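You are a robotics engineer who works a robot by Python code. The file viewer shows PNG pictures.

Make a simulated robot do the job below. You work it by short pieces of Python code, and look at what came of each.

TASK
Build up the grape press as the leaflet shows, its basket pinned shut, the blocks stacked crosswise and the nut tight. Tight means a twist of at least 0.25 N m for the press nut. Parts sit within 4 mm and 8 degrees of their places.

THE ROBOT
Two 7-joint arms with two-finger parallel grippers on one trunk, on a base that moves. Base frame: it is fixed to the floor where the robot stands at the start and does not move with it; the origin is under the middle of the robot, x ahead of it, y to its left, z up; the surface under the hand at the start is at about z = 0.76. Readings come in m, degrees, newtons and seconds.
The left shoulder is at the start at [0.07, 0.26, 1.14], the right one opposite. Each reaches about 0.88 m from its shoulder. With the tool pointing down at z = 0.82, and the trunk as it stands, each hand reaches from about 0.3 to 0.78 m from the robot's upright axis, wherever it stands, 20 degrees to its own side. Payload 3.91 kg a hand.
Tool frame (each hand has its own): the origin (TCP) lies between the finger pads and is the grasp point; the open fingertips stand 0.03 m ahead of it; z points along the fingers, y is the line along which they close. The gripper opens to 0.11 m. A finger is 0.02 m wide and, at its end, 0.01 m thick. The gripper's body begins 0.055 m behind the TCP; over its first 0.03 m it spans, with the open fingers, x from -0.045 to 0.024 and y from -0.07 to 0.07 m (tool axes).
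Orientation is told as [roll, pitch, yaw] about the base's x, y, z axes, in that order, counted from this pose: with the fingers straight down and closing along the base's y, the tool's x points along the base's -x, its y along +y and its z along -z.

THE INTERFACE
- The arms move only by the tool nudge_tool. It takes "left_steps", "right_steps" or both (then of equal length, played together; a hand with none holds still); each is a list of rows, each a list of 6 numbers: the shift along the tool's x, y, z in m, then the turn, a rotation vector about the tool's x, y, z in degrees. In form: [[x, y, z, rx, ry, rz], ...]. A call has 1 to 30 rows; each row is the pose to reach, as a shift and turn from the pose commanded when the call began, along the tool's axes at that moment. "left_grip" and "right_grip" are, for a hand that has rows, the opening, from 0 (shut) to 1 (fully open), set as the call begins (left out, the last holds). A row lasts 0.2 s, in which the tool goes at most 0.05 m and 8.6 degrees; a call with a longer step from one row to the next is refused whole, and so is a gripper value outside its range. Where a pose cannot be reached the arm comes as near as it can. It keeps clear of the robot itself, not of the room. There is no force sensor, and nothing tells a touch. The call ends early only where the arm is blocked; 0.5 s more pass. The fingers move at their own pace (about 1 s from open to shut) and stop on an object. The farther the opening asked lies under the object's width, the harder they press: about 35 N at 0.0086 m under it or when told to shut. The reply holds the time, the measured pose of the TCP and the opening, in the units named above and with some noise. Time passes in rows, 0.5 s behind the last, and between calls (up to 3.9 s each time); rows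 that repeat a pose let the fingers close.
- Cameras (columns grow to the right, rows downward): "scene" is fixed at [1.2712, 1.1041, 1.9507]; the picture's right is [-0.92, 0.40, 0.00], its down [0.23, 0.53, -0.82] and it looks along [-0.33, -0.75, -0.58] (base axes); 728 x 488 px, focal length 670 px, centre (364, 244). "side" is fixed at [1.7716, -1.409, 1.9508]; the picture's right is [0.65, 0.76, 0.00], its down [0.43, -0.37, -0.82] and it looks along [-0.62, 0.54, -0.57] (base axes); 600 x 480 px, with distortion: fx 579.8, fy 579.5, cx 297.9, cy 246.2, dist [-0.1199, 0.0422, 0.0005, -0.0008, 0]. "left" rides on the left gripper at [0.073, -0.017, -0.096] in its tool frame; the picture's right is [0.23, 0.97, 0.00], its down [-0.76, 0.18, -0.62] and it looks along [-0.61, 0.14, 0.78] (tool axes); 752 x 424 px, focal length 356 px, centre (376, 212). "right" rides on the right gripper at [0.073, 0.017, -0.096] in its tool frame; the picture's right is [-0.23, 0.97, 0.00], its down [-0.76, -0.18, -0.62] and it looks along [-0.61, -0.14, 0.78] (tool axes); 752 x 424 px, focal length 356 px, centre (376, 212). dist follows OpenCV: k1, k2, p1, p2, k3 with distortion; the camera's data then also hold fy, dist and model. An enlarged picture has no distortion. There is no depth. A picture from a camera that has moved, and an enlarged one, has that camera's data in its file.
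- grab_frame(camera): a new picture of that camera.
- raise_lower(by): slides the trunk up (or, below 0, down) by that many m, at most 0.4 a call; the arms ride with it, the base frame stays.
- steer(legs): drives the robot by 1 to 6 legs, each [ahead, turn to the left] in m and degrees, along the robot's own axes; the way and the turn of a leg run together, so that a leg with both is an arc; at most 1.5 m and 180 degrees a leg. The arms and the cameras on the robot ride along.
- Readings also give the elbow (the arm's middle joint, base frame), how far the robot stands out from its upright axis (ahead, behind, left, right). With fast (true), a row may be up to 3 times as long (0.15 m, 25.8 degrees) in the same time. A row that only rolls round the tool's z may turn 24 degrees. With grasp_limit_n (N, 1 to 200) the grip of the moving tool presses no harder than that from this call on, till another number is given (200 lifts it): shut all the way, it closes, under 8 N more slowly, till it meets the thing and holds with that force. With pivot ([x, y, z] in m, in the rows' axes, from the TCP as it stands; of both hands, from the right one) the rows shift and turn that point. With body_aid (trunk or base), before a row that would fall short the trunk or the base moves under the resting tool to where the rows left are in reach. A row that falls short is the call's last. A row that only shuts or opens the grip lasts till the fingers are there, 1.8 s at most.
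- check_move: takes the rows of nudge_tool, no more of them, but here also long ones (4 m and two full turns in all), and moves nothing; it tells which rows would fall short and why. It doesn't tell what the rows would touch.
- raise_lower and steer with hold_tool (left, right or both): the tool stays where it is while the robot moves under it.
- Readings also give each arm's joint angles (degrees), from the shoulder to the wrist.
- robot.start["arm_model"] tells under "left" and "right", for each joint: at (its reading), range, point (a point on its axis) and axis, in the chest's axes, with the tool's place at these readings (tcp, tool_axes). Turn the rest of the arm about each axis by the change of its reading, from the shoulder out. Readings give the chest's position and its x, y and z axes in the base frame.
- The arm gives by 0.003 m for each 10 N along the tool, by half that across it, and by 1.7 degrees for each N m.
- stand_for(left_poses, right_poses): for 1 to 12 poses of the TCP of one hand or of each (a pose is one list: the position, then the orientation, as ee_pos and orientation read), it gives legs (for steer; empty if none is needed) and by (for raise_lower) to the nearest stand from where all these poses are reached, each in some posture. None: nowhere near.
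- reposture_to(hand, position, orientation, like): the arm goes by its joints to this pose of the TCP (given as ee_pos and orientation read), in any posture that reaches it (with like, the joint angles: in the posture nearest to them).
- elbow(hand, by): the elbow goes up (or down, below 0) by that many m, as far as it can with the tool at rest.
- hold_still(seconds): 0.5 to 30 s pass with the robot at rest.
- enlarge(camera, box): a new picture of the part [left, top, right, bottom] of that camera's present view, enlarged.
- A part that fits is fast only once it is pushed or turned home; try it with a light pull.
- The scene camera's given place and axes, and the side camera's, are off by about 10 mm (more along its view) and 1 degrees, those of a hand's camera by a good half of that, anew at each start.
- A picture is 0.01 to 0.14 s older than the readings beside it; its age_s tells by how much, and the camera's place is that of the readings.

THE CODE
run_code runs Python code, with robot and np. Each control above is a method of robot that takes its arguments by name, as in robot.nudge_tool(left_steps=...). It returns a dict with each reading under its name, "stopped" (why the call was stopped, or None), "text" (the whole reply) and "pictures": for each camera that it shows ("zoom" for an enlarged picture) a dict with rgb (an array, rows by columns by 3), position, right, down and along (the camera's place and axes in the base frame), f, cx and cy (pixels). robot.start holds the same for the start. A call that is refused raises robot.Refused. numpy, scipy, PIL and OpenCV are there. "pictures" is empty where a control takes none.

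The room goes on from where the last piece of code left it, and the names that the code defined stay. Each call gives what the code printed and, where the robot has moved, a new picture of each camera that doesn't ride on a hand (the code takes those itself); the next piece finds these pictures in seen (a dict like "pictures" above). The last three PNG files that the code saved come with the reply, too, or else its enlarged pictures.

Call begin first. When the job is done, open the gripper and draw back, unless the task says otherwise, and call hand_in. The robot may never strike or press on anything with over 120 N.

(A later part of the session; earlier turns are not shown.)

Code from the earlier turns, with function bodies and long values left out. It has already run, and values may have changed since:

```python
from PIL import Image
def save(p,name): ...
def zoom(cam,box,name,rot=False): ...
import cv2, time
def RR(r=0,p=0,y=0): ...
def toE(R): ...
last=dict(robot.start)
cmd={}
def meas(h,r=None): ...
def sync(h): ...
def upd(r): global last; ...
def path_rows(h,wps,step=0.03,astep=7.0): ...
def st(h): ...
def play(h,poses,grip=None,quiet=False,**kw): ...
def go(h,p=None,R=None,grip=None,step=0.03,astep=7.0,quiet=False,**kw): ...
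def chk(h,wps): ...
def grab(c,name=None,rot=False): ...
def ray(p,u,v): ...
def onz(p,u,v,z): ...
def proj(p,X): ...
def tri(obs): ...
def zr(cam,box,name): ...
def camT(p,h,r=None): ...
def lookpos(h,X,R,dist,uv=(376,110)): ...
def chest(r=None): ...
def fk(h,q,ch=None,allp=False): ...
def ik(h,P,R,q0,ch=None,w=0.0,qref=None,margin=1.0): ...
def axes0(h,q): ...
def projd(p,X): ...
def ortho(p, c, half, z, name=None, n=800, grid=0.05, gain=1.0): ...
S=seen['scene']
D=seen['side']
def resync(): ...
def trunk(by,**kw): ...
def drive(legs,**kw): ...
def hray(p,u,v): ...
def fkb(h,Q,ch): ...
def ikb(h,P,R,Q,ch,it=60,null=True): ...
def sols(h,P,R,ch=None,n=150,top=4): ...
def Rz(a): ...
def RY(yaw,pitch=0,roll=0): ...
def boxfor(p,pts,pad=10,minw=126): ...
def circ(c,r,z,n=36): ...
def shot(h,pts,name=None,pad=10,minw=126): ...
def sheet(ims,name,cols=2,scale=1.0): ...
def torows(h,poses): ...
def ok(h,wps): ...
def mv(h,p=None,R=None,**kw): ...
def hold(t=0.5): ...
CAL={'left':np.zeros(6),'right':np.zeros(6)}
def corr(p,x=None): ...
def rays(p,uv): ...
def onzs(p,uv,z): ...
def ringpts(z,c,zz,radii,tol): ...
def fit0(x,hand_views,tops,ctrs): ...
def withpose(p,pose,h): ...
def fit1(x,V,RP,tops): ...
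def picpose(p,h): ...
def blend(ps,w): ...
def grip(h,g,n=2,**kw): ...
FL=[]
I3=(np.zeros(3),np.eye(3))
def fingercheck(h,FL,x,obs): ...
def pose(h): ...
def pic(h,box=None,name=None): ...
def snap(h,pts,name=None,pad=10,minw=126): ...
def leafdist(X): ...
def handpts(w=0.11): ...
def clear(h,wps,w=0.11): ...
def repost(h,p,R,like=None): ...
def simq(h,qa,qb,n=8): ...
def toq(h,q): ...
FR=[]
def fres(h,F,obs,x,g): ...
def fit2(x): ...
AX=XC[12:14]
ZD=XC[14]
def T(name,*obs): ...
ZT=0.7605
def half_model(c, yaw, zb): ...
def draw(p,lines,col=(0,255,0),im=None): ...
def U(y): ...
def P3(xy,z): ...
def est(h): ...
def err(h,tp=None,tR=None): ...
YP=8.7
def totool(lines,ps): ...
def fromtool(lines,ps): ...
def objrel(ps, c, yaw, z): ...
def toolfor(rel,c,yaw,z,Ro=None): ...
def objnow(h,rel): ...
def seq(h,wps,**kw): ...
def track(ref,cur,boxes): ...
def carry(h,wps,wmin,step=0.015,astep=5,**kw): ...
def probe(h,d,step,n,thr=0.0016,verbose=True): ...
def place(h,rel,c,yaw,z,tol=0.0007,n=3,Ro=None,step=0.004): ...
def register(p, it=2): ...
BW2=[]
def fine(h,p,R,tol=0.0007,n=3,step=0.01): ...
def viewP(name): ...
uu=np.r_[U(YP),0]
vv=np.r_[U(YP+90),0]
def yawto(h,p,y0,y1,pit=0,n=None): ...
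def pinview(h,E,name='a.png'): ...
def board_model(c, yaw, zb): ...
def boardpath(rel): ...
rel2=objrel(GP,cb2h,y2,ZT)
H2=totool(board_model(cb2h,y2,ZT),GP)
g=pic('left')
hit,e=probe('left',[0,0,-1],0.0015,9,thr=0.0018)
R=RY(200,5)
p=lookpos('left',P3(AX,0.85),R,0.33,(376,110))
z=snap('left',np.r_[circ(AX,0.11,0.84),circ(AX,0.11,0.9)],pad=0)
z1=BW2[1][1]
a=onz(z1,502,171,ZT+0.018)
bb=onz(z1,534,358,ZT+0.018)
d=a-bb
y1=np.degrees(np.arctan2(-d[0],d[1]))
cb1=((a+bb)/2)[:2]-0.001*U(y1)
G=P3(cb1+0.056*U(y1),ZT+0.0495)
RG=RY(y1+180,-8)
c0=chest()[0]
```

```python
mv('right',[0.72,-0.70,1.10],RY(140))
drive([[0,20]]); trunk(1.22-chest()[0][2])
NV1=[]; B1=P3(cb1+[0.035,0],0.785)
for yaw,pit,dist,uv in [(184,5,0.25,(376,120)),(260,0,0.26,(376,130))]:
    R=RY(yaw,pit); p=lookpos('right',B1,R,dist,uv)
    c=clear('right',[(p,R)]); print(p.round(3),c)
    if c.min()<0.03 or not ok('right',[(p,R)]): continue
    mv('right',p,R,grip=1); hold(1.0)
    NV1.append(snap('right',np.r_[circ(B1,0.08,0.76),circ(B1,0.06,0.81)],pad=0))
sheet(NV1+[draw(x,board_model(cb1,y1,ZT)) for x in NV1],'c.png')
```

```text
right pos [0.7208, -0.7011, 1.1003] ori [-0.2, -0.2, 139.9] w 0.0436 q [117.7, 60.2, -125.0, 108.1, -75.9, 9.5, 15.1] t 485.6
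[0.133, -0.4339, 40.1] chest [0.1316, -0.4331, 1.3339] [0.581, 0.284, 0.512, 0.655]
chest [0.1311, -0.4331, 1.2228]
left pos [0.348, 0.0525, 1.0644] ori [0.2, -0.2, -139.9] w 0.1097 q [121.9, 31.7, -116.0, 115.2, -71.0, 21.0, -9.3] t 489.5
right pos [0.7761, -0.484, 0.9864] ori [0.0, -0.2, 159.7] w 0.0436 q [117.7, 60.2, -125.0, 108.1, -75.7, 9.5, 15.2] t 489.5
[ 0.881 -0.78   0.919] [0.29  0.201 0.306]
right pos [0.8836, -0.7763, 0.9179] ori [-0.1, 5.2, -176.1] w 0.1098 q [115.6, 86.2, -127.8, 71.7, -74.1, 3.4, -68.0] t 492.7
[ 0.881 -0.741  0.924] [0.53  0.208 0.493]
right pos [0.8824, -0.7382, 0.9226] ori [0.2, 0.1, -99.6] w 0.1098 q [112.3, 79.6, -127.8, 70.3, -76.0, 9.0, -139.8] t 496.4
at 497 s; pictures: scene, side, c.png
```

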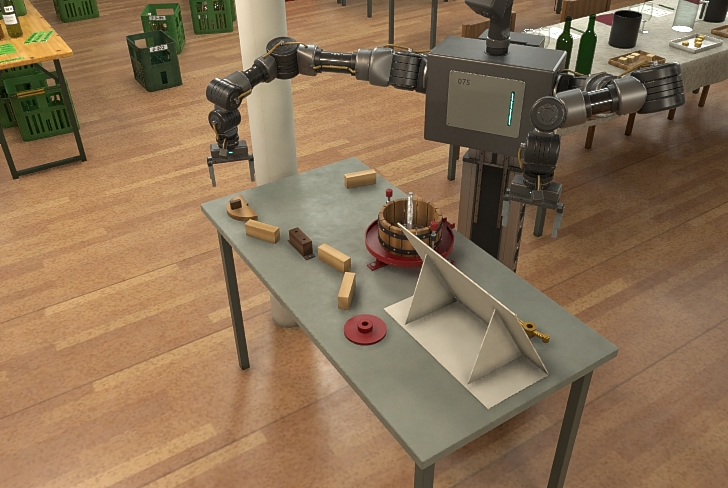

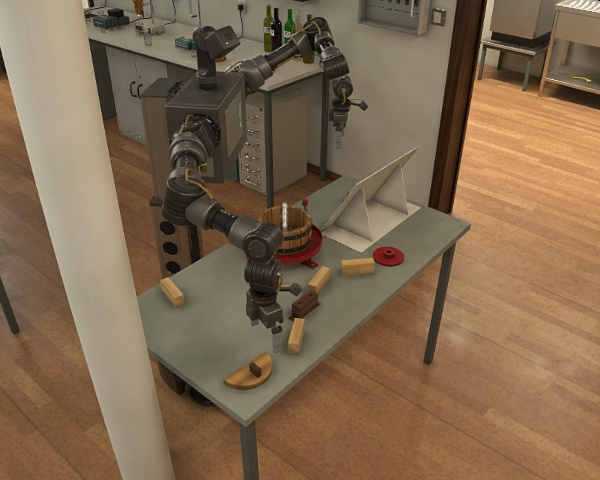

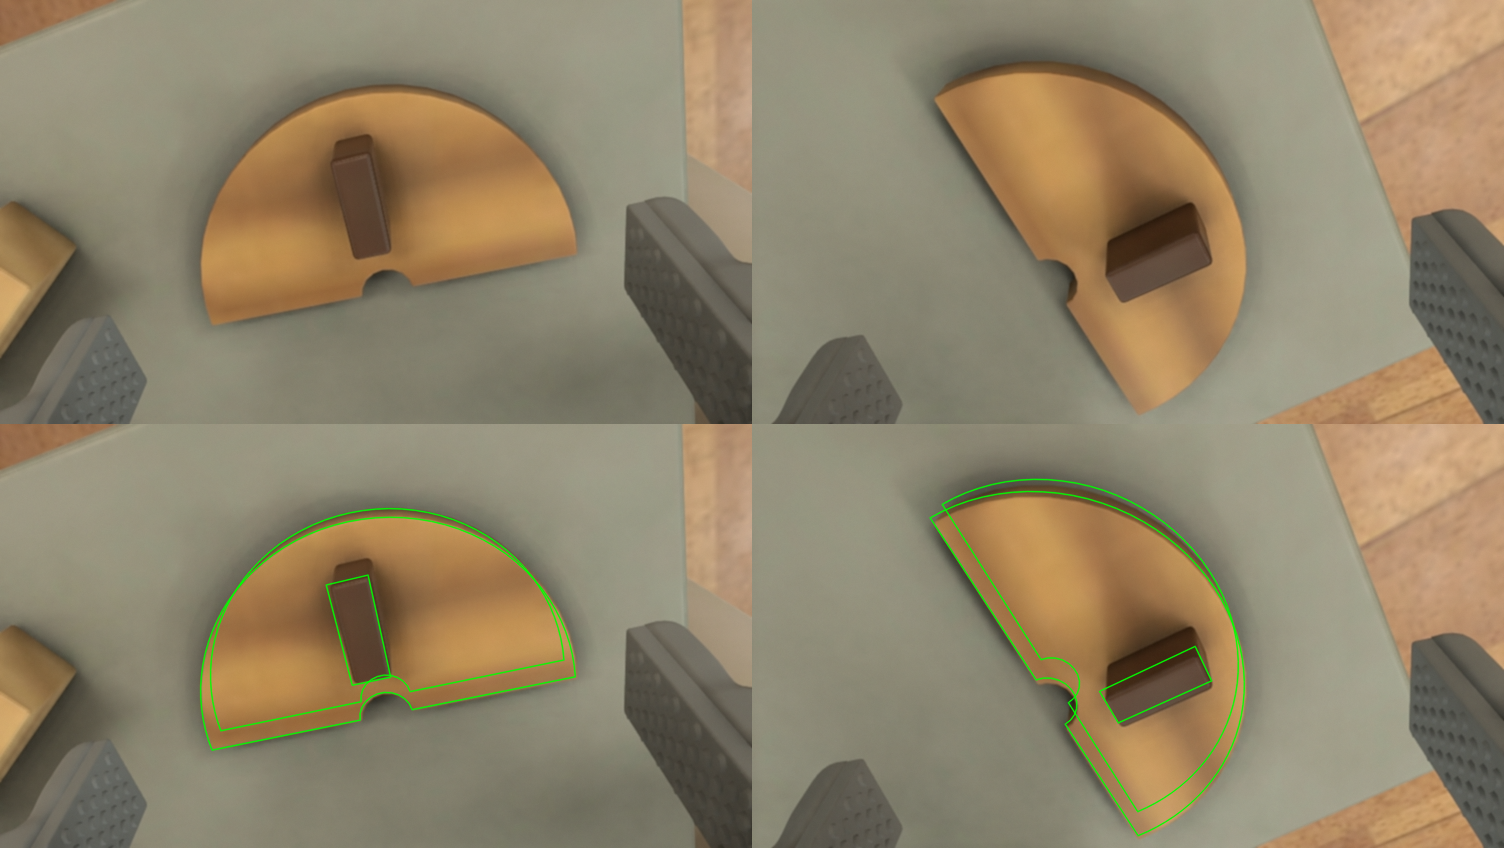

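```python
v=NV1
a=(onz(v[0],213,325,ZT+0.018)+onz(v[1],182,100,ZT+0.018))/2; bb=(onz(v[0],577,254,ZT+0.018)+onz(v[1],390,414,ZT+0.018))/2; d=a-bb
y1=np.degrees(np.arctan2(-d[0],d[1])); cb1=((a+bb)/2)[:2]-0.001*U(y1); print(cb1,y1,np.linalg.norm(d)/2)
M1=board_model(cb1,y1,ZT)
G=P3(cb1+0.056*U(y1),ZT+0.0495); RG=RY(y1+180,-8)
seq('right',[(G+[-0.005,0,0.09],RG),(G+[0,0,0.05],RG)],grip=0.36)
fine('right',G,RG); pre=pic('right')
print(grip('right',0.0,6)); hold(); g0=pic('right'); err('right',G)
GP=blend([g0['pose'],pre['pose']],(1,1))
cb1h=cb1+((GP[0][:2]-cb1)@U(y1+90))*U(y1+90)
rel1=objrel(GP,cb1h,y1,ZT); H1=totool(board_model(cb1h,y1,ZT),GP)
mv('right',cmd['right'][0]+[0,0,0.015],step=0.004); hold(2); g1=pic('right')
sheet([draw(pre,M1),draw(g0,fromtool(H1,g0['pose'])),draw(g1,fromtool(H1,g1['pose']))],'a.png')
for hd in (30,40):
    for cz in (1.3,1.4):
        print(hd,cz,[sols('right',*toolfor(rel1,AX,YP+180,z),(P3(c0,cz),Rz(hd)),top=1) for z in (0.94,0.818)])
```

```text
[ 0.83160755 -0.77610796] 3.7096015452680247 0.0764796136060345
right pos [0.8883, -0.7703, 0.8585] ori [-0.4, -8.0, -176.1] w 0.039 q [93.3, 69.1, -130.8, 47.1, -69.6, 28.3, -73.3] t 500.8
  err mm [-0.6  0.  -0.7] deg [ 0.32 -0.04  0.13] w 0.039
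0.0135
  err mm [-0.6 -0.8 -0.8] deg [0.14 0.   0.13] w 0.0135
right pos [0.8879, -0.772, 0.8242] ori [-0.3, -7.9, -176.1] w 0.0135 q [85.3, 67.7, -128.8, 44.9, -63.6, 30.6, -71.3] t 508.6
30 1.3 [[(6, [106, -13, -119, 137, -64, -13, -105], [0.57, -0.35, 1.39])], [(12, [83, -11, -127, 122, -70, -28, -116], [0.59, -0.36, 1.24])]]
30 1.4 [[(11, [87, -12, -126, 126, -69, -25, -113], [0.59, -0.35, 1.36])], [(15, [66, -4, -127, 105, -69, -38, -136], [0.59, -0.41, 1.23])]]
40 1.3 [[], [(14, [83, -7, -131, 130, -70, -32, -103], [0.59, -0.3, 1.23])]]
40 1.4 [[(10, [87, -8, -131, 133, -69, -30, -100], [0.59, -0.29, 1.36])], [(15, [-3, 16, -51, 115, -1, -100, 84], [0.4, -0.65, 1.03])]]
at 511 s; pictures: scene, side, a.png
```

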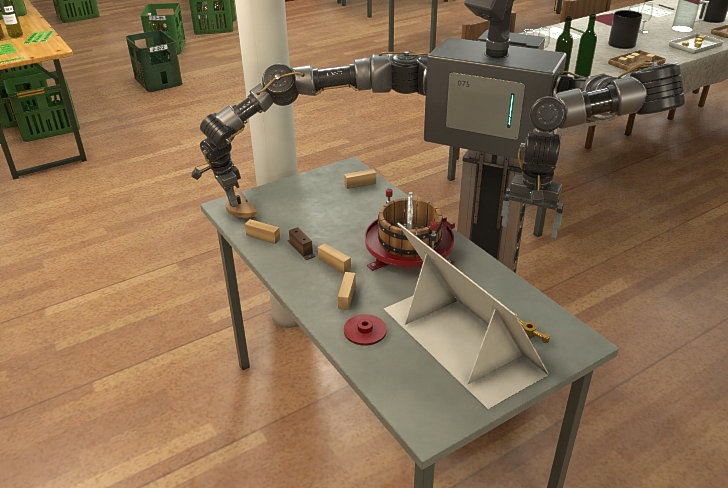

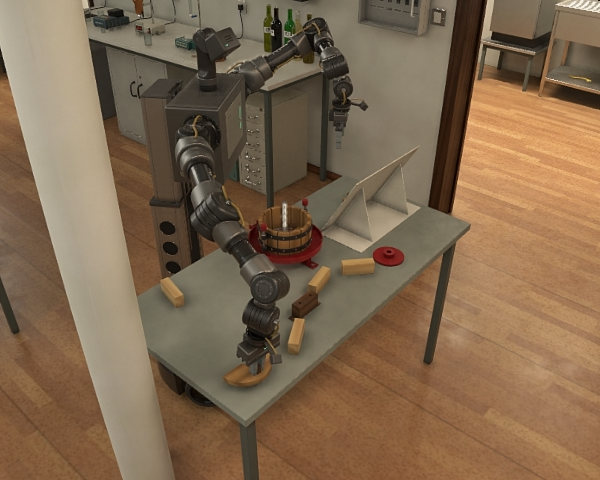

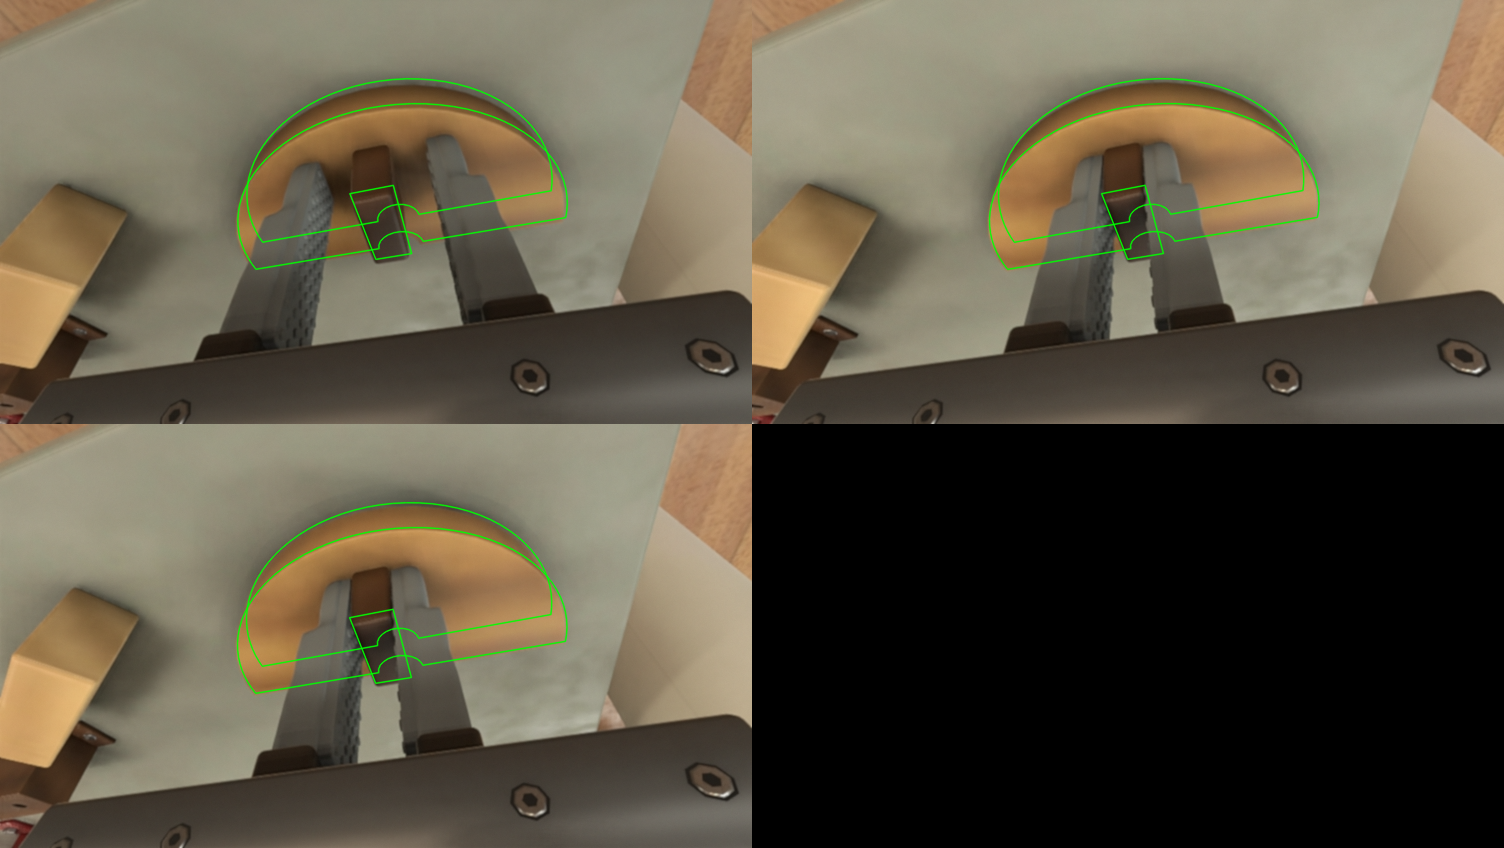

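```python
cb1h=cb1h-0.0007*U(y1); rel1=objrel(GP,cb1h,y1,ZT); H1=totool(board_model(cb1h,y1,ZT),GP)
carry('right',[toolfor(rel1,(0.78,-0.77),y1,0.79),toolfor(rel1,(0.70,-0.72),y1,0.815),toolfor(rel1,(0.66,-0.60),y1,0.83)],0.009)
trunk(0.18,hold_tool='right')
drive([[0,-12]],hold_tool='right'); st('right'); print(objnow('right',rel1),last['right_elbow'])
```

```text
right pos [0.7172, -0.5944, 0.8785] ori [-0.3, -7.9, -176.1] w 0.0134 q [94.6, 78.6, -112.2, 113.4, -75.8, 1.4, -20.0] t 516.0
chest [0.1319, -0.4328, 1.3933]
left pos [0.3484, 0.0538, 1.2441] ori [0.2, -0.2, -139.9] w 0.1097 q [122.8, 31.7, -116.1, 114.9, -71.3, 21.9, -9.6] t 519.1
right pos [0.7169, -0.594, 0.878] ori [-0.3, -7.9, -176.1] w 0.0134 q [71.3, 65.2, -122.2, 93.1, -44.5, -3.0, -27.8] t 519.1
[0.1327, -0.4326, 27.9] chest [0.1322, -0.4342, 1.3971] [0.582, 0.284, 0.509, 0.602]
right pos [0.7176, -0.5947, 0.8773] ori [-0.3, -7.9, -176.2] w 0.0134 q [73.6, 47.6, -120.4, 83.0, -50.2, 0.8, -29.5] t 521.9
(array([ 0.66133907, -0.59824658,  0.82843856]), array([ 0.03927762, -0.06184105,  3.62310845])) [0.666, -0.7392, 1.3031]
at 522 s; pictures: scene, side
```

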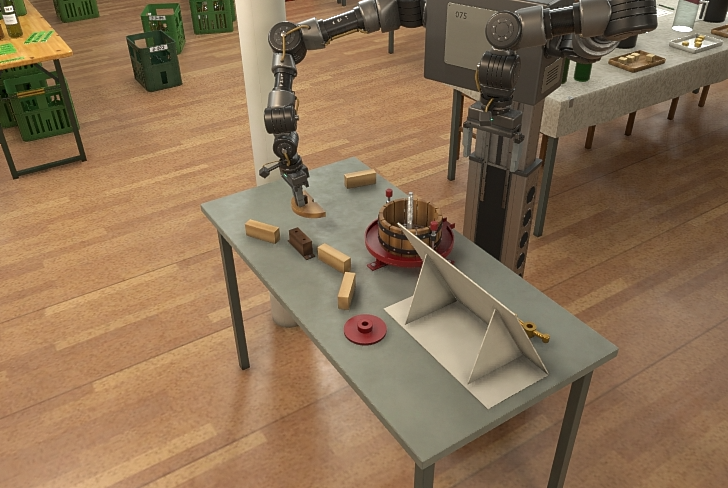

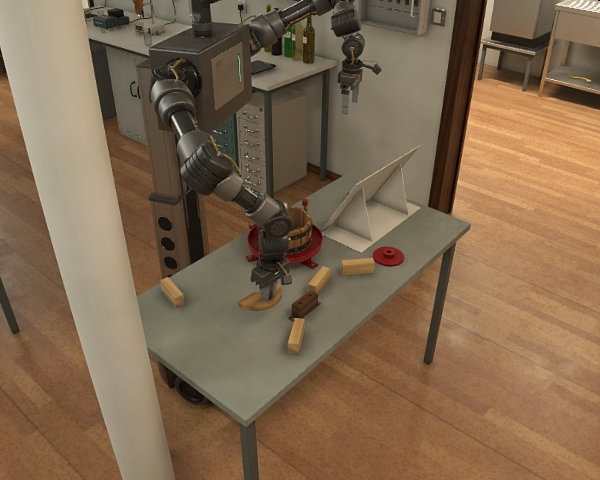

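```python
ZH=0.947
W=[toolfor(rel1,(0.65,-0.52),y1,0.88),toolfor(rel1,(0.60,-0.42),YP,ZH),toolfor(rel1,AX+0.05*U(YP),YP,ZH)]+[toolfor(rel1,AX+0.003*U(y),y,ZH) for y in YP+np.arange(0,181,30)]+[toolfor(rel1,AX+0.001*U(YP+180),YP+180,0.91),toolfor(rel1,AX,YP+180,0.818)]
print(clear('right',W,0.015),ok('right',W))
carry('right',W[:-2],0.009)
place('right',rel1,AX+0.0008*U(YP+180)+0.0004*U(YP+90),YP+180,0.908)
g=pic('right'); Image.fromarray(draw(g,fromtool(H1,g['pose']))).save('a.png')
zoom('side',[245,180,335,270],'b.png');zoom('scene',[360,180,460,270],'c.png')
```

```text
[0.066 0.354 0.011] True
right pos [0.4126, -0.3328, 0.9964] ori [-0.2, -8.0, 8.8] w 0.0134 q [89.0, -13.6, -125.2, 125.9, -69.0, -23.7, -113.5] t 540.0
obj [ 0.47   -0.3237  0.9081] [ 7.0000e-02  0.0000e+00 -1.7141e+02] err [-0.2  0.2  0.1]
at 545 s; pictures: scene, side, a.png, b.png, c.png
```

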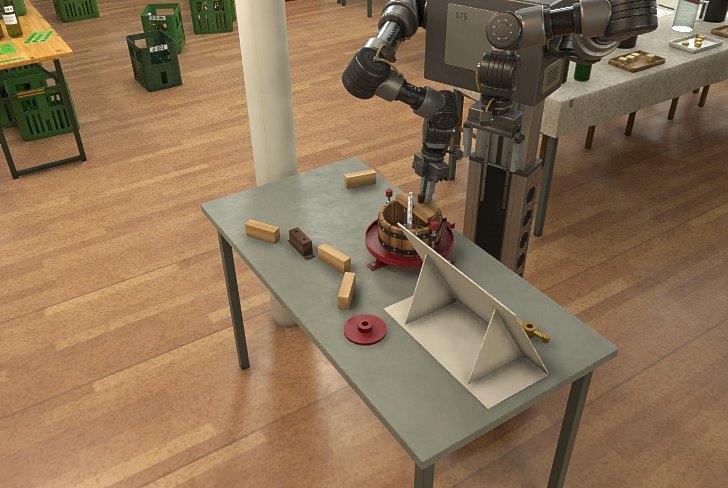

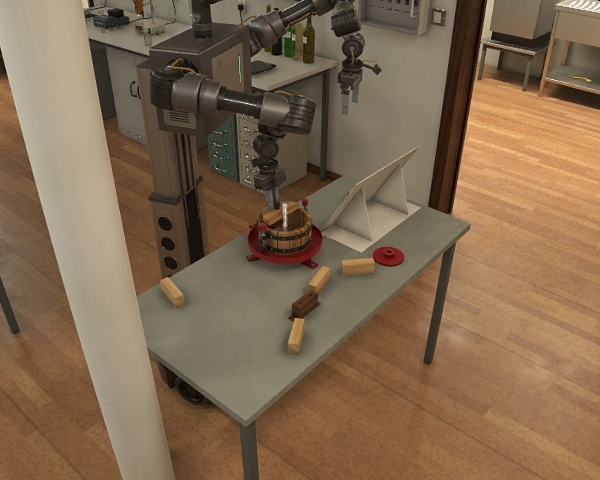

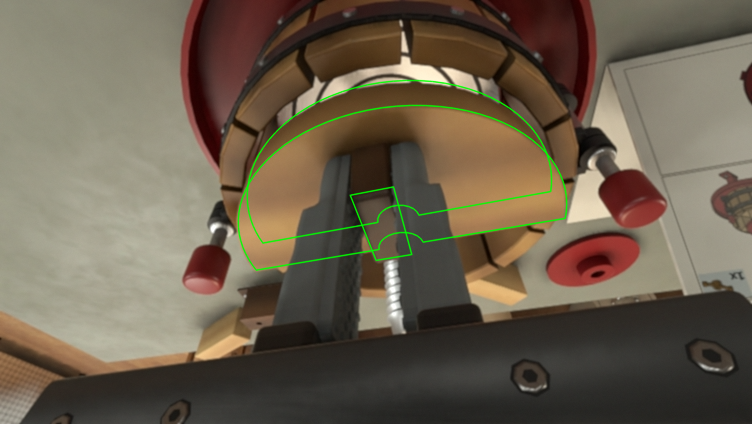

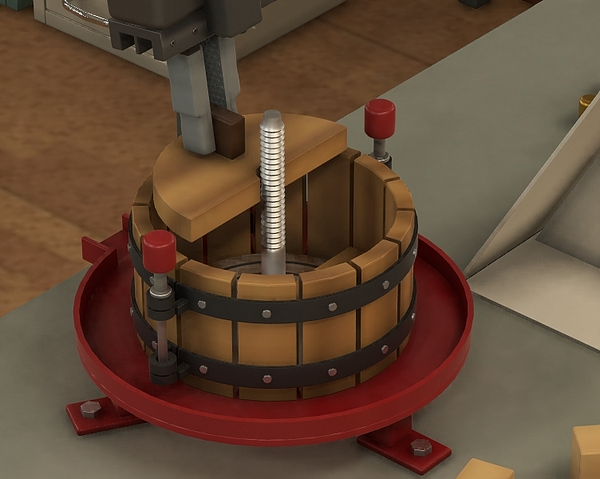

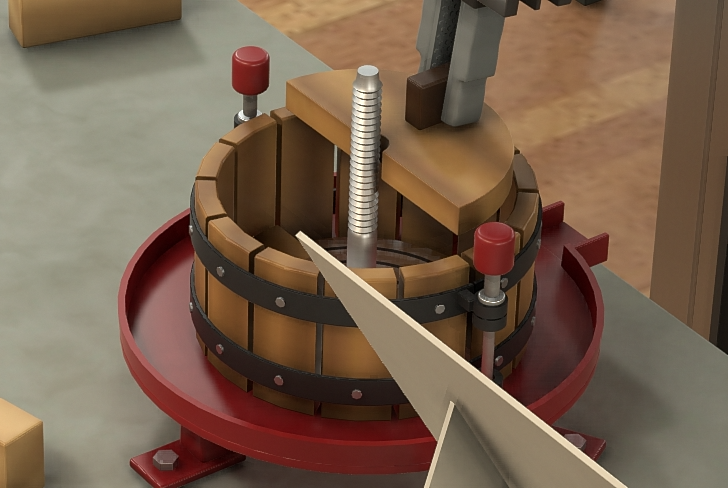

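```python
go('right',cmd['right'][0]-0.0004*uu,quiet=True)
hit,e=probe('right',[0,0,-1],0.004,5,thr=0.0028); print(hit)
if not hit: hit,e=probe('right',[0,0,-1],0.009,5,thr=0.003); print(hit,objnow('right',rel1))
if not hit: hit,e=probe('right',[0,0,-1],0.003,7,thr=0.0025); print(hit,objnow('right',rel1))
if not hit: hit,e=probe('right',[0,0,-1],0.0015,8,thr=0.002); print(hit,objnow('right',rel1))
g=pic('right'); Image.fromarray(draw(g,fromtool(H1,g['pose']))).save('a.png')
```

```text
cmd [ 0.415  -0.3317  0.9528] err [-0.1 -0.1  0.4] [-0.05  0.01 -0.1 ] 0.0134
  cmd [ 0.415  -0.3317  0.9488] err [-0.7 -0.9  0.9] [-0.07 -0.02 -0.12] 0.0134
  cmd [ 0.415  -0.3317  0.9448] err [-1.2 -0.7  1.1] [-0.06 -0.   -0.07] 0.0134
  cmd [ 0.415  -0.3317  0.9408] err [-0.4  0.5  0.5] [-0.05 -0.02 -0.11] 0.0134
  cmd [ 0.415  -0.3317  0.9368] err [-1.9 -0.7 -0. ] [-0.05 -0.   -0.13] 0.0134
False
  cmd [ 0.415  -0.3317  0.9278] err [-0.2 -0.8  0.9] [-0.1   0.01 -0.12] 0.0134
  cmd [ 0.415  -0.3317  0.9188] err [-1.1 -0.9 -0.6] [-0.05 -0.   -0.12] 0.0134
  cmd [ 0.415  -0.3317  0.9098] err [ 0.4 -1.4 -0.9] [-0.05  0.02 -0.1 ] 0.0134
  cmd [ 0.415  -0.3317  0.9008] err [-0.1 -1.2 -0.8] [-0.07  0.09 -0.04] 0.0134
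  cmd [ 0.415  -0.3317  0.8918] err [ 0.1 -1.4 -0.2] [-0.15 -0.    0.01] 0.0134
False (array([ 0.47058627, -0.32472012,  0.84279302]), array([ 1.48217906e-01, -1.80026806e-02, -1.71293634e+02]))
  cmd [ 0.415  -0.3317  0.8888] err [-1.1 -0.6 -0.2] [-0.04  0.12 -0.06] 0.0134
  cmd [ 0.415  -0.3317  0.8858] err [-1.3 -0.6  0.5] [-0.15  0.02 -0.05] 0.0134
  cmd [ 0.415  -0.3317  0.8828] err [-1.1  0.  -0.8] [-0.12  0.04  0.02] 0.0134
  cmd [ 0.415  -0.3317  0.8798] err [-0.6 -0.3 -0. ] [-0.12  0.01 -0.05] 0.0134
  cmd [ 0.415  -0.3317  0.8768] err [-1.2  0.4  0.9] [-0.12 -0.02 -0.05] 0.0134
  cmd [ 0.415  -0.3317  0.8738] err [-0.4 -0.2 -0.5] [-0.13  0.01 -0.03] 0.0134
  cmd [ 0.415  -0.3317  0.8708] err [ 0.6  0.  -0.1] [-0.13  0.11 -0.05] 0.0134
False (array([ 0.47092653, -0.32335126,  0.8218094 ]), array([ 1.15388721e-01, -1.28557807e-01, -1.71354388e+02]))
  cmd [ 0.415  -0.3317  0.8693] err [-1.   0.2  1.1] [-0.15  0.01 -0.04] 0.0134
  cmd [ 0.415  -0.3317  0.8678] err [-0.3  0.1 -0.3] [-0.12 -0.   -0.07] 0.0134
  cmd [ 0.415  -0.3317  0.8663] err [-0.4 -1.4 -0.2] [-0.12 -0.01 -0.03] 0.0134
  cmd [ 0.415  -0.3317  0.8648] err [-0.1 -1.  -0.1] [ 0.04  0.02 -0.01] 0.0134
  cmd [ 0.415  -0.3317  0.8633] err [-0.  -0.7  2. ] [0.27 0.03 0.14] 0.0134
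True (array([ 0.47037798, -0.3234851 ,  0.81655162]), array([-2.74252154e-01,  1.05259852e-02, -1.71161732e+02]))
at 559 s; pictures: scene, side, a.png
```

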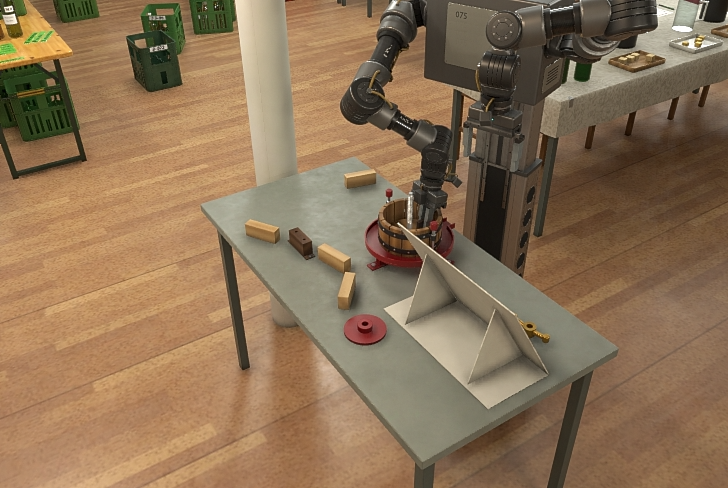

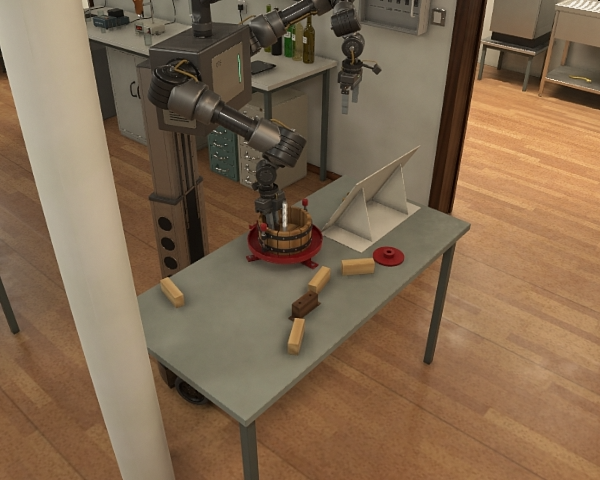

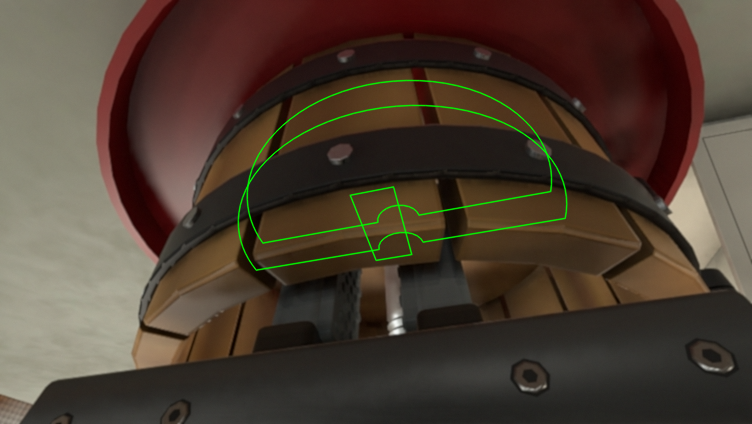

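```python
go('right',cmd['right'][0]+[0,0,0.0015],quiet=True)
print(grip('right',0.22,4))
mv('right',cmd['right'][0]+[0,0,0.04],step=0.008)
mv('right',cmd['right'][0]+[0,0,0.13],step=0.02)
R=RY(350,12); p=lookpos('right',P3(AX,0.85),R,0.33,(376,110)); print(clear('right',[(p,R)])); mv('right',p,R,grip=1); hold()
z=snap('right',np.r_[circ(AX,0.11,0.84),circ(AX,0.11,0.9)],pad=0)
sheet([z,draw(z,board_model(AX,YP,ZD)+board_model(AX,YP+180,ZD))],'a.png')
K3=np.array([0.69,-0.385,0.79]); KV=[]
for yaw,pit,dist,uv in [(280,0,0.34,(376,130)),(200,5,0.30,(376,120)),(130,0,0.30,(376,130))]:
    R=RY(yaw,pit); p=lookpos('right',K3,R,dist,uv)
    W=[(P3(cmd['right'][0]*0.3+p*0.7,max(cmd['right'][0][2],p[2])),R),(p,R)]
    c=clear('right',W); print(p.round(3),c)
    if c.min()<0.03 or not ok('right',W): continue
    seq('right',W,astep=8); hold(1.0)
    KV.append((pic('right'),snap('right',np.r_[circ(K3,0.07,0.76),circ(K3,0.06,0.81)],pad=0)))
sheet([k[1] for k in KV],'c.png')
```

```text
0.0246
right pos [0.4147, -0.3331, 0.9044] ori [-0.1, -7.9, 9.0] w 0.0246 q [71.5, -7.5, -126.0, 111.0, -71.7, -33.9, -129.2] t 561.8
right pos [0.4148, -0.331, 1.0353] ori [-0.1, -7.9, 9.0] w 0.0246 q [94.0, -12.3, -118.4, 131.0, -72.5, -18.4, -109.6] t 563.8
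[0.146 0.629 0.07 ]
right pos [0.4671, -0.3124, 1.0652] ori [-0.1, 12.2, -10.2] w 0.1096 q [93.7, 10.5, -110.3, 120.9, -61.1, 0.1, -123.7] t 565.2
[ 0.694 -0.313  1.001] [0.089 0.619 0.073]
right pos [0.6935, -0.3141, 1.0006] ori [0.0, -0.1, -80.0] w 0.1096 q [88.9, 16.4, -116.3, 84.0, -63.5, 1.6, -93.6] t 568.9
[ 0.722 -0.385  0.971] [0.093 0.537 0.15 ]
right pos [0.7203, -0.3847, 0.9703] ori [-0.1, 5.0, -159.9] w 0.1096 q [79.7, 29.1, -105.8, 88.8, -67.0, -13.2, -22.9] t 573.1
[ 0.715 -0.433  0.965] [0.164 0.483 0.187]
right pos [0.7151, -0.4337, 0.9654] ori [-0.1, -0.2, 130.1] w 0.1096 q [75.7, 35.5, -99.5, 90.4, -71.9, -11.6, 42.0] t 576.6
at 578 s; pictures: scene, side, a.png, c.png
```

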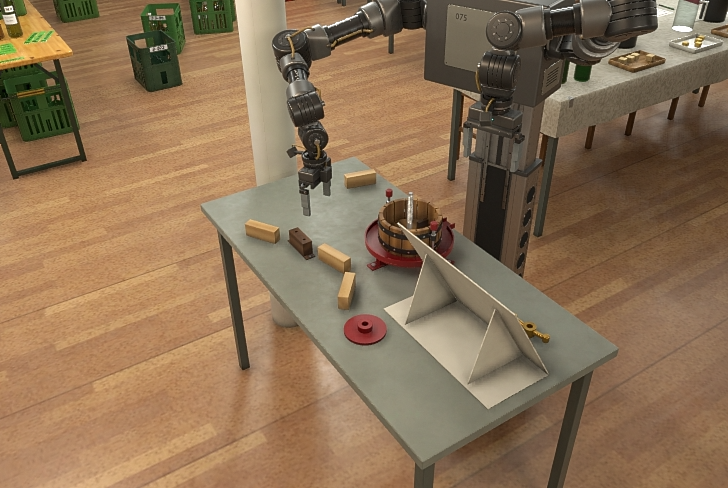

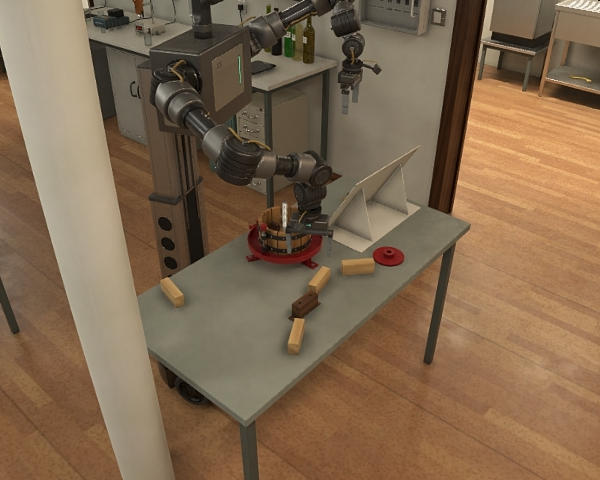

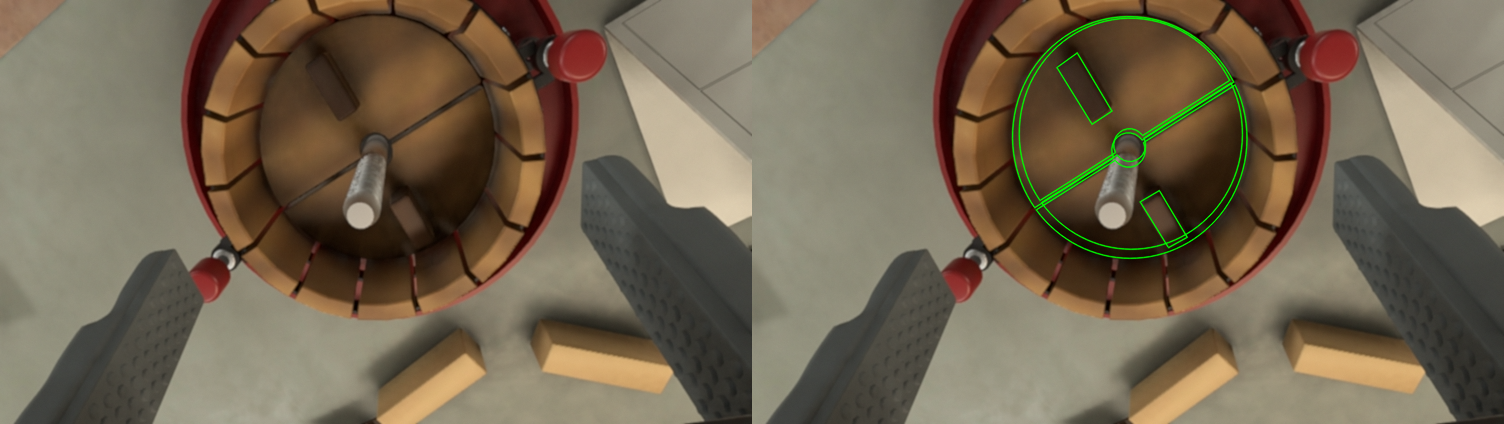

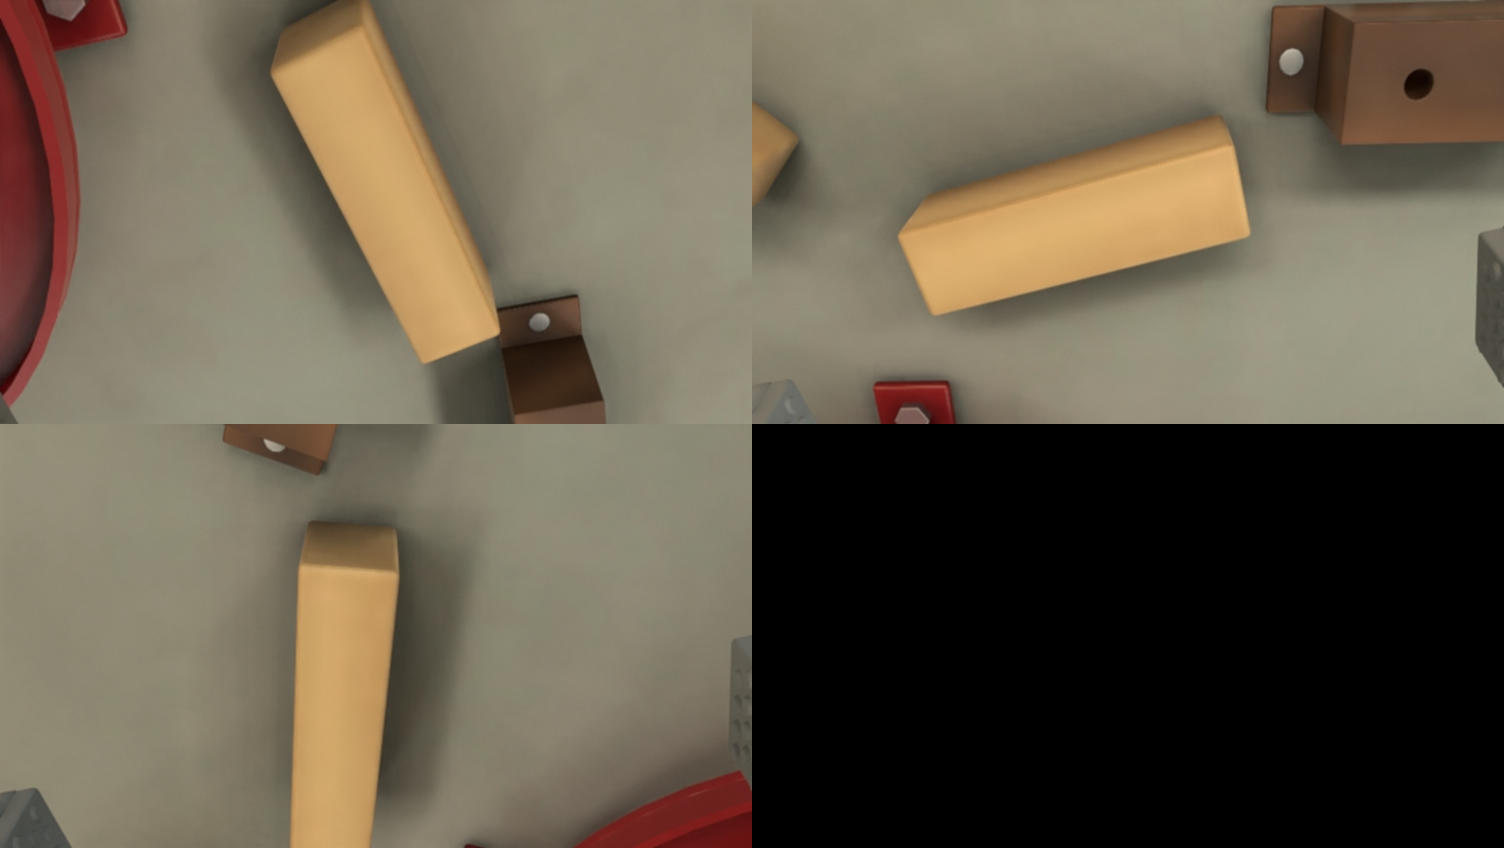

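```python
v=[k[1] for k in KV]
q1_=T('+y-x',(v[0],271,72),(v[1],182,316));q2_=T('+y+x',(v[0],363,28),(v[1],147,236))
q3_=T('-y+x',(v[0],500,333),(v[1],478,143),(v[2],299,146));q4_=T('-y-x',(v[0],425,363),(v[1],498,236),(v[2],399,151))
print('len',np.linalg.norm(q1_-q4_),np.linalg.norm(q2_-q3_),'wid',np.linalg.norm(q1_-q2_),np.linalg.norm(q3_-q4_))
# leaflet frame
LN=np.array([0.988,0.157,0]); LV=np.array([-0.157,0.988,0])
def leafpt(v,s): return LN*(0.44+0.147*s)+LV*v+np.array([0,0,0.76+0.264*s])
tg=leafpt(-0.15,0.15); print(tg)
for yaw,pit in [(20,-10),(20,-20),(30,-15)]:
    R=RY(yaw,pit); p=lookpos('left',tg,R,0.26,(376,130)); print(p.round(3),sols('left',p,R,top=1)); 
st('left')
```

```text
+y-x [ 0.6622 -0.3223  0.8056] [0.0007, 0.0007]
+y+x [ 0.6892 -0.3117  0.807 ] [0.0007, 0.0007]
-y+x [ 0.7292 -0.411   0.8071] [0.0003, 0.0004, 0.0005]
-y-x [ 0.7025 -0.4224  0.8064] [0.0014, 0.0006, 0.0008]
len 0.1079979631892539 0.10702184675141364 wid 0.029030071029934473 0.028981706257302984
[ 0.4800554  -0.07565815  0.7996    ]
[ 0.427 -0.103  0.93 ] [(9, [2, 1, -20, 114, -1, -105, 13], [0.1, -0.15, 1.02])]
[ 0.406 -0.111  0.917] [(23, [-4, 10, -27, 119, 0, -92, 21], [0.04, -0.13, 1.02])]
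[ 0.423 -0.118  0.924] [(14, [2, 8, -30, 116, 0, -100, 33], [0.08, -0.12, 1.02])]
left pos [0.4453, -0.0028, 1.2451] ori [0.0, -0.3, -152.2] w 0.1097 q [122.7, 31.5, -115.6, 114.7, -71.8, 22.2, -9.8] t 577.6
at 578 s; pictures: none, as the robot has not moved
```

```python
R=RY(45,0); p=np.array([0.385,-0.10,1.06]); W=yawto('left',[0.40,-0.05,1.15],208,45)+[(p,R)]
print(clear('left',W),ok('left',W)); seq('left',W,astep=8); hold()
f=pic('left',name='a.png')
```

```text
[0.158 0.873 0.181] True
left pos [0.385, -0.1001, 1.0583] ori [-0.1, -0.2, 45.4] w 0.1097 q [101.8, 19.9, -125.2, 129.8, -58.7, -10.4, -149.2] t 583.2
at 584 s; pictures: scene, side, a.png
```

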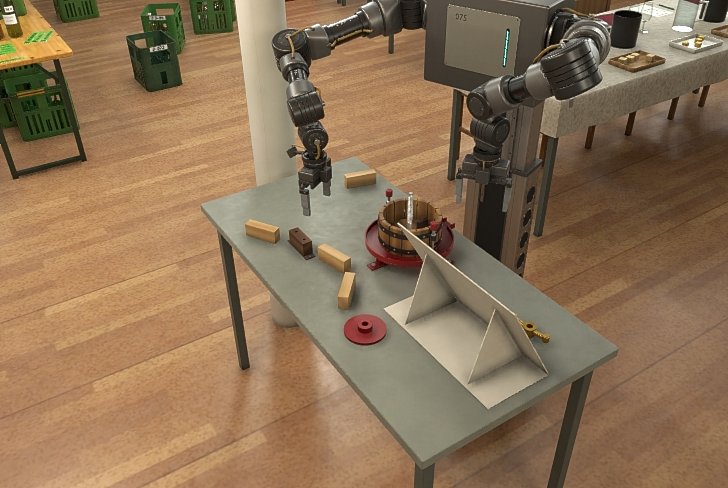

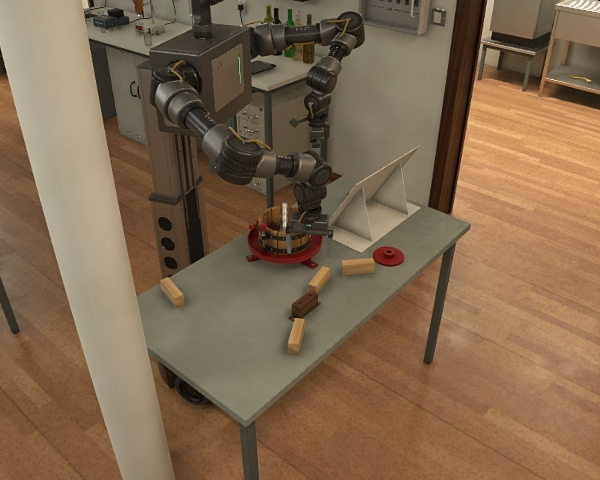

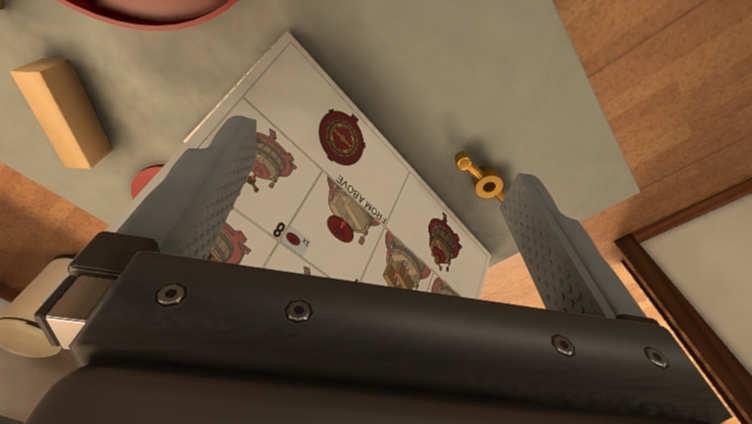

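```python
zt=pic('left',[280,101,406,172])
A0=onz(f,289,30,ZT+0.002); A1_=onz(f,491,255,ZT+0.002); print(A0,A1_)
ex=(A0-A1_)/np.linalg.norm(A0-A1_)  # sheet's right
TOP=np.array([0.6167,-0.1595,1.019])+[-0.003,-0.007,0.003]; ey=TOP-A0; ey-=ex*(ey@ex); ey/=np.linalg.norm(ey); nn=np.cross(ex,ey); print(ex,ey)
def onsheet(p,u,v):
    o,d=ray(p,u,v); return o+d*((A0-o)@nn)/(d@nn)
def rect(p,C,half,n=900,gain=1.6):
    s=(np.arange(n)+.5-n/2)*2*half/n; X,Y=np.meshgrid(s,-s)
    uv=projd(p,C+X.reshape(-1,1)*ex+Y.reshape(-1,1)*ey)-.5
    im=cv2.remap(p['rgb'],uv[:,0].reshape(n,n).astype('f4'),uv[:,1].reshape(n,n).astype('f4'),cv2.INTER_CUBIC)
    return np.clip(255*(im/255.)**(1/gain),0,255).astype('u1')
Image.fromarray(rect(zt,onsheet(f,342,137),0.03)).save('a.png')
```

```text
[ 0.46396663 -0.1484834   0.7625    ] [0.40512899 0.2698994  0.7625    ]
[ 0.13926078 -0.99025574  0.        ] [0.48496979 0.06820185 0.87186743]
at 584 s; pictures: a.png
```

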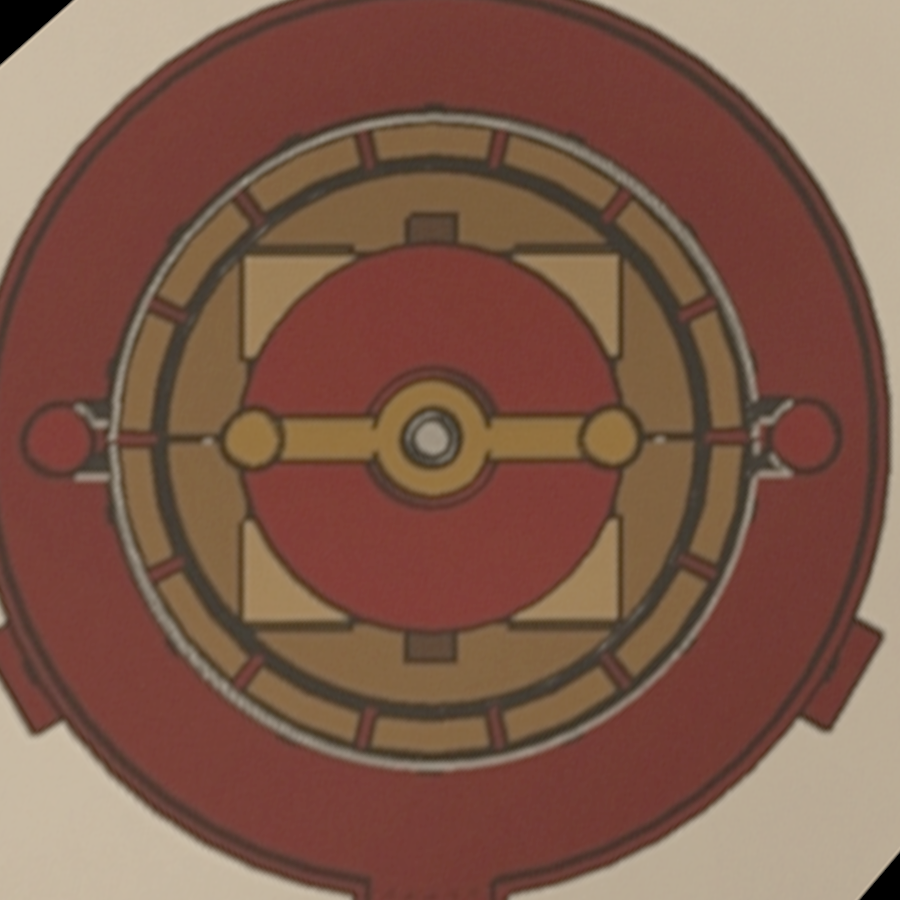

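```python
def toolpt(h,p,u,v,x=0.01):
    q=corr(withpose(p,I3,h),CAL[h]); o,d=ray(q,u,v); return (o+d*(x-o[0])/d[0]).round(4)
for uv in [(340,146),(328,200),(321,207),(314,270),(303,330),(295,392),(425,157),(436,222),(462,233),(472,290),(490,370),(503,410)]: print(uv,toolpt('left',FL[2][1],*uv))
print()
for uv in [(336,160),(324,243),(297,254),(285,310),(275,360),(266,420),(428,150),(447,222),(460,224),(474,300),(484,370),(492,420)]: print(uv,toolpt('right',FR[0][1],*uv))
Lf=grab('left')
for uv in [(138,251),(667,326),(70,352),(735,420)]: print('body',toolpt('left',Lf,*uv,x=0.024))
uv=projd(S,meas('left')[0])[0]; zoom('scene',[int(uv[0]-60),int(uv[1]-65),int(uv[0]+60),int(uv[1]+25)],'a.png')
uv=projd(S,meas('right')[0])[0]; zoom('scene',[int(uv[0]-60),int(uv[1]-65),int(uv[0]+60),int(uv[1]+25)],'b.png')
uv=projd(D,meas('right')[0])[0]; zoom('side',[int(uv[0]-50),int(uv[1]-60),int(uv[0]+50),int(uv[1]+20)],'c.png')
```

```text
(340, 146) [ 0.01   -0.0098  0.0228]
(328, 200) [ 0.01   -0.0119  0.001 ]
(321, 207) [ 0.01   -0.0132 -0.0018]
(314, 270) [ 0.01   -0.0138 -0.0202]
(303, 330) [ 0.01   -0.0149 -0.0342]
(295, 392) [ 0.01   -0.0154 -0.0458]
(425, 157) [0.01   0.0091 0.0255]
(436, 222) [0.01   0.0088 0.0004]
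(462, 233) [ 0.01    0.0136 -0.0017]
(472, 290) [ 0.01    0.0129 -0.0183]
(490, 370) [ 0.01    0.0128 -0.0364]
(503, 410) [ 0.01    0.0134 -0.0437]

(336, 160) [ 0.01   -0.0083  0.0264]
(324, 243) [ 0.01   -0.0087 -0.0006]
(297, 254) [ 0.01   -0.0131 -0.0022]
(285, 310) [ 0.01   -0.0135 -0.0156]
(275, 360) [ 0.01   -0.0136 -0.0255]
(266, 420) [ 0.01   -0.0134 -0.0356]
(428, 150) [0.01   0.0097 0.0227]
(447, 222) [ 0.01    0.0115 -0.0014]
(460, 224) [ 0.01    0.0135 -0.0027]
(474, 300) [ 0.01    0.0138 -0.0206]
(484, 370) [ 0.01    0.0137 -0.0332]
(492, 420) [ 0.01    0.0138 -0.0407]
body [ 0.024  -0.0538 -0.0586]
body [ 0.024   0.0533 -0.0583]
body [ 0.024  -0.0531 -0.0774]
body [ 0.024   0.0528 -0.0773]
at 584 s; pictures: a.png, b.png, c.png
```

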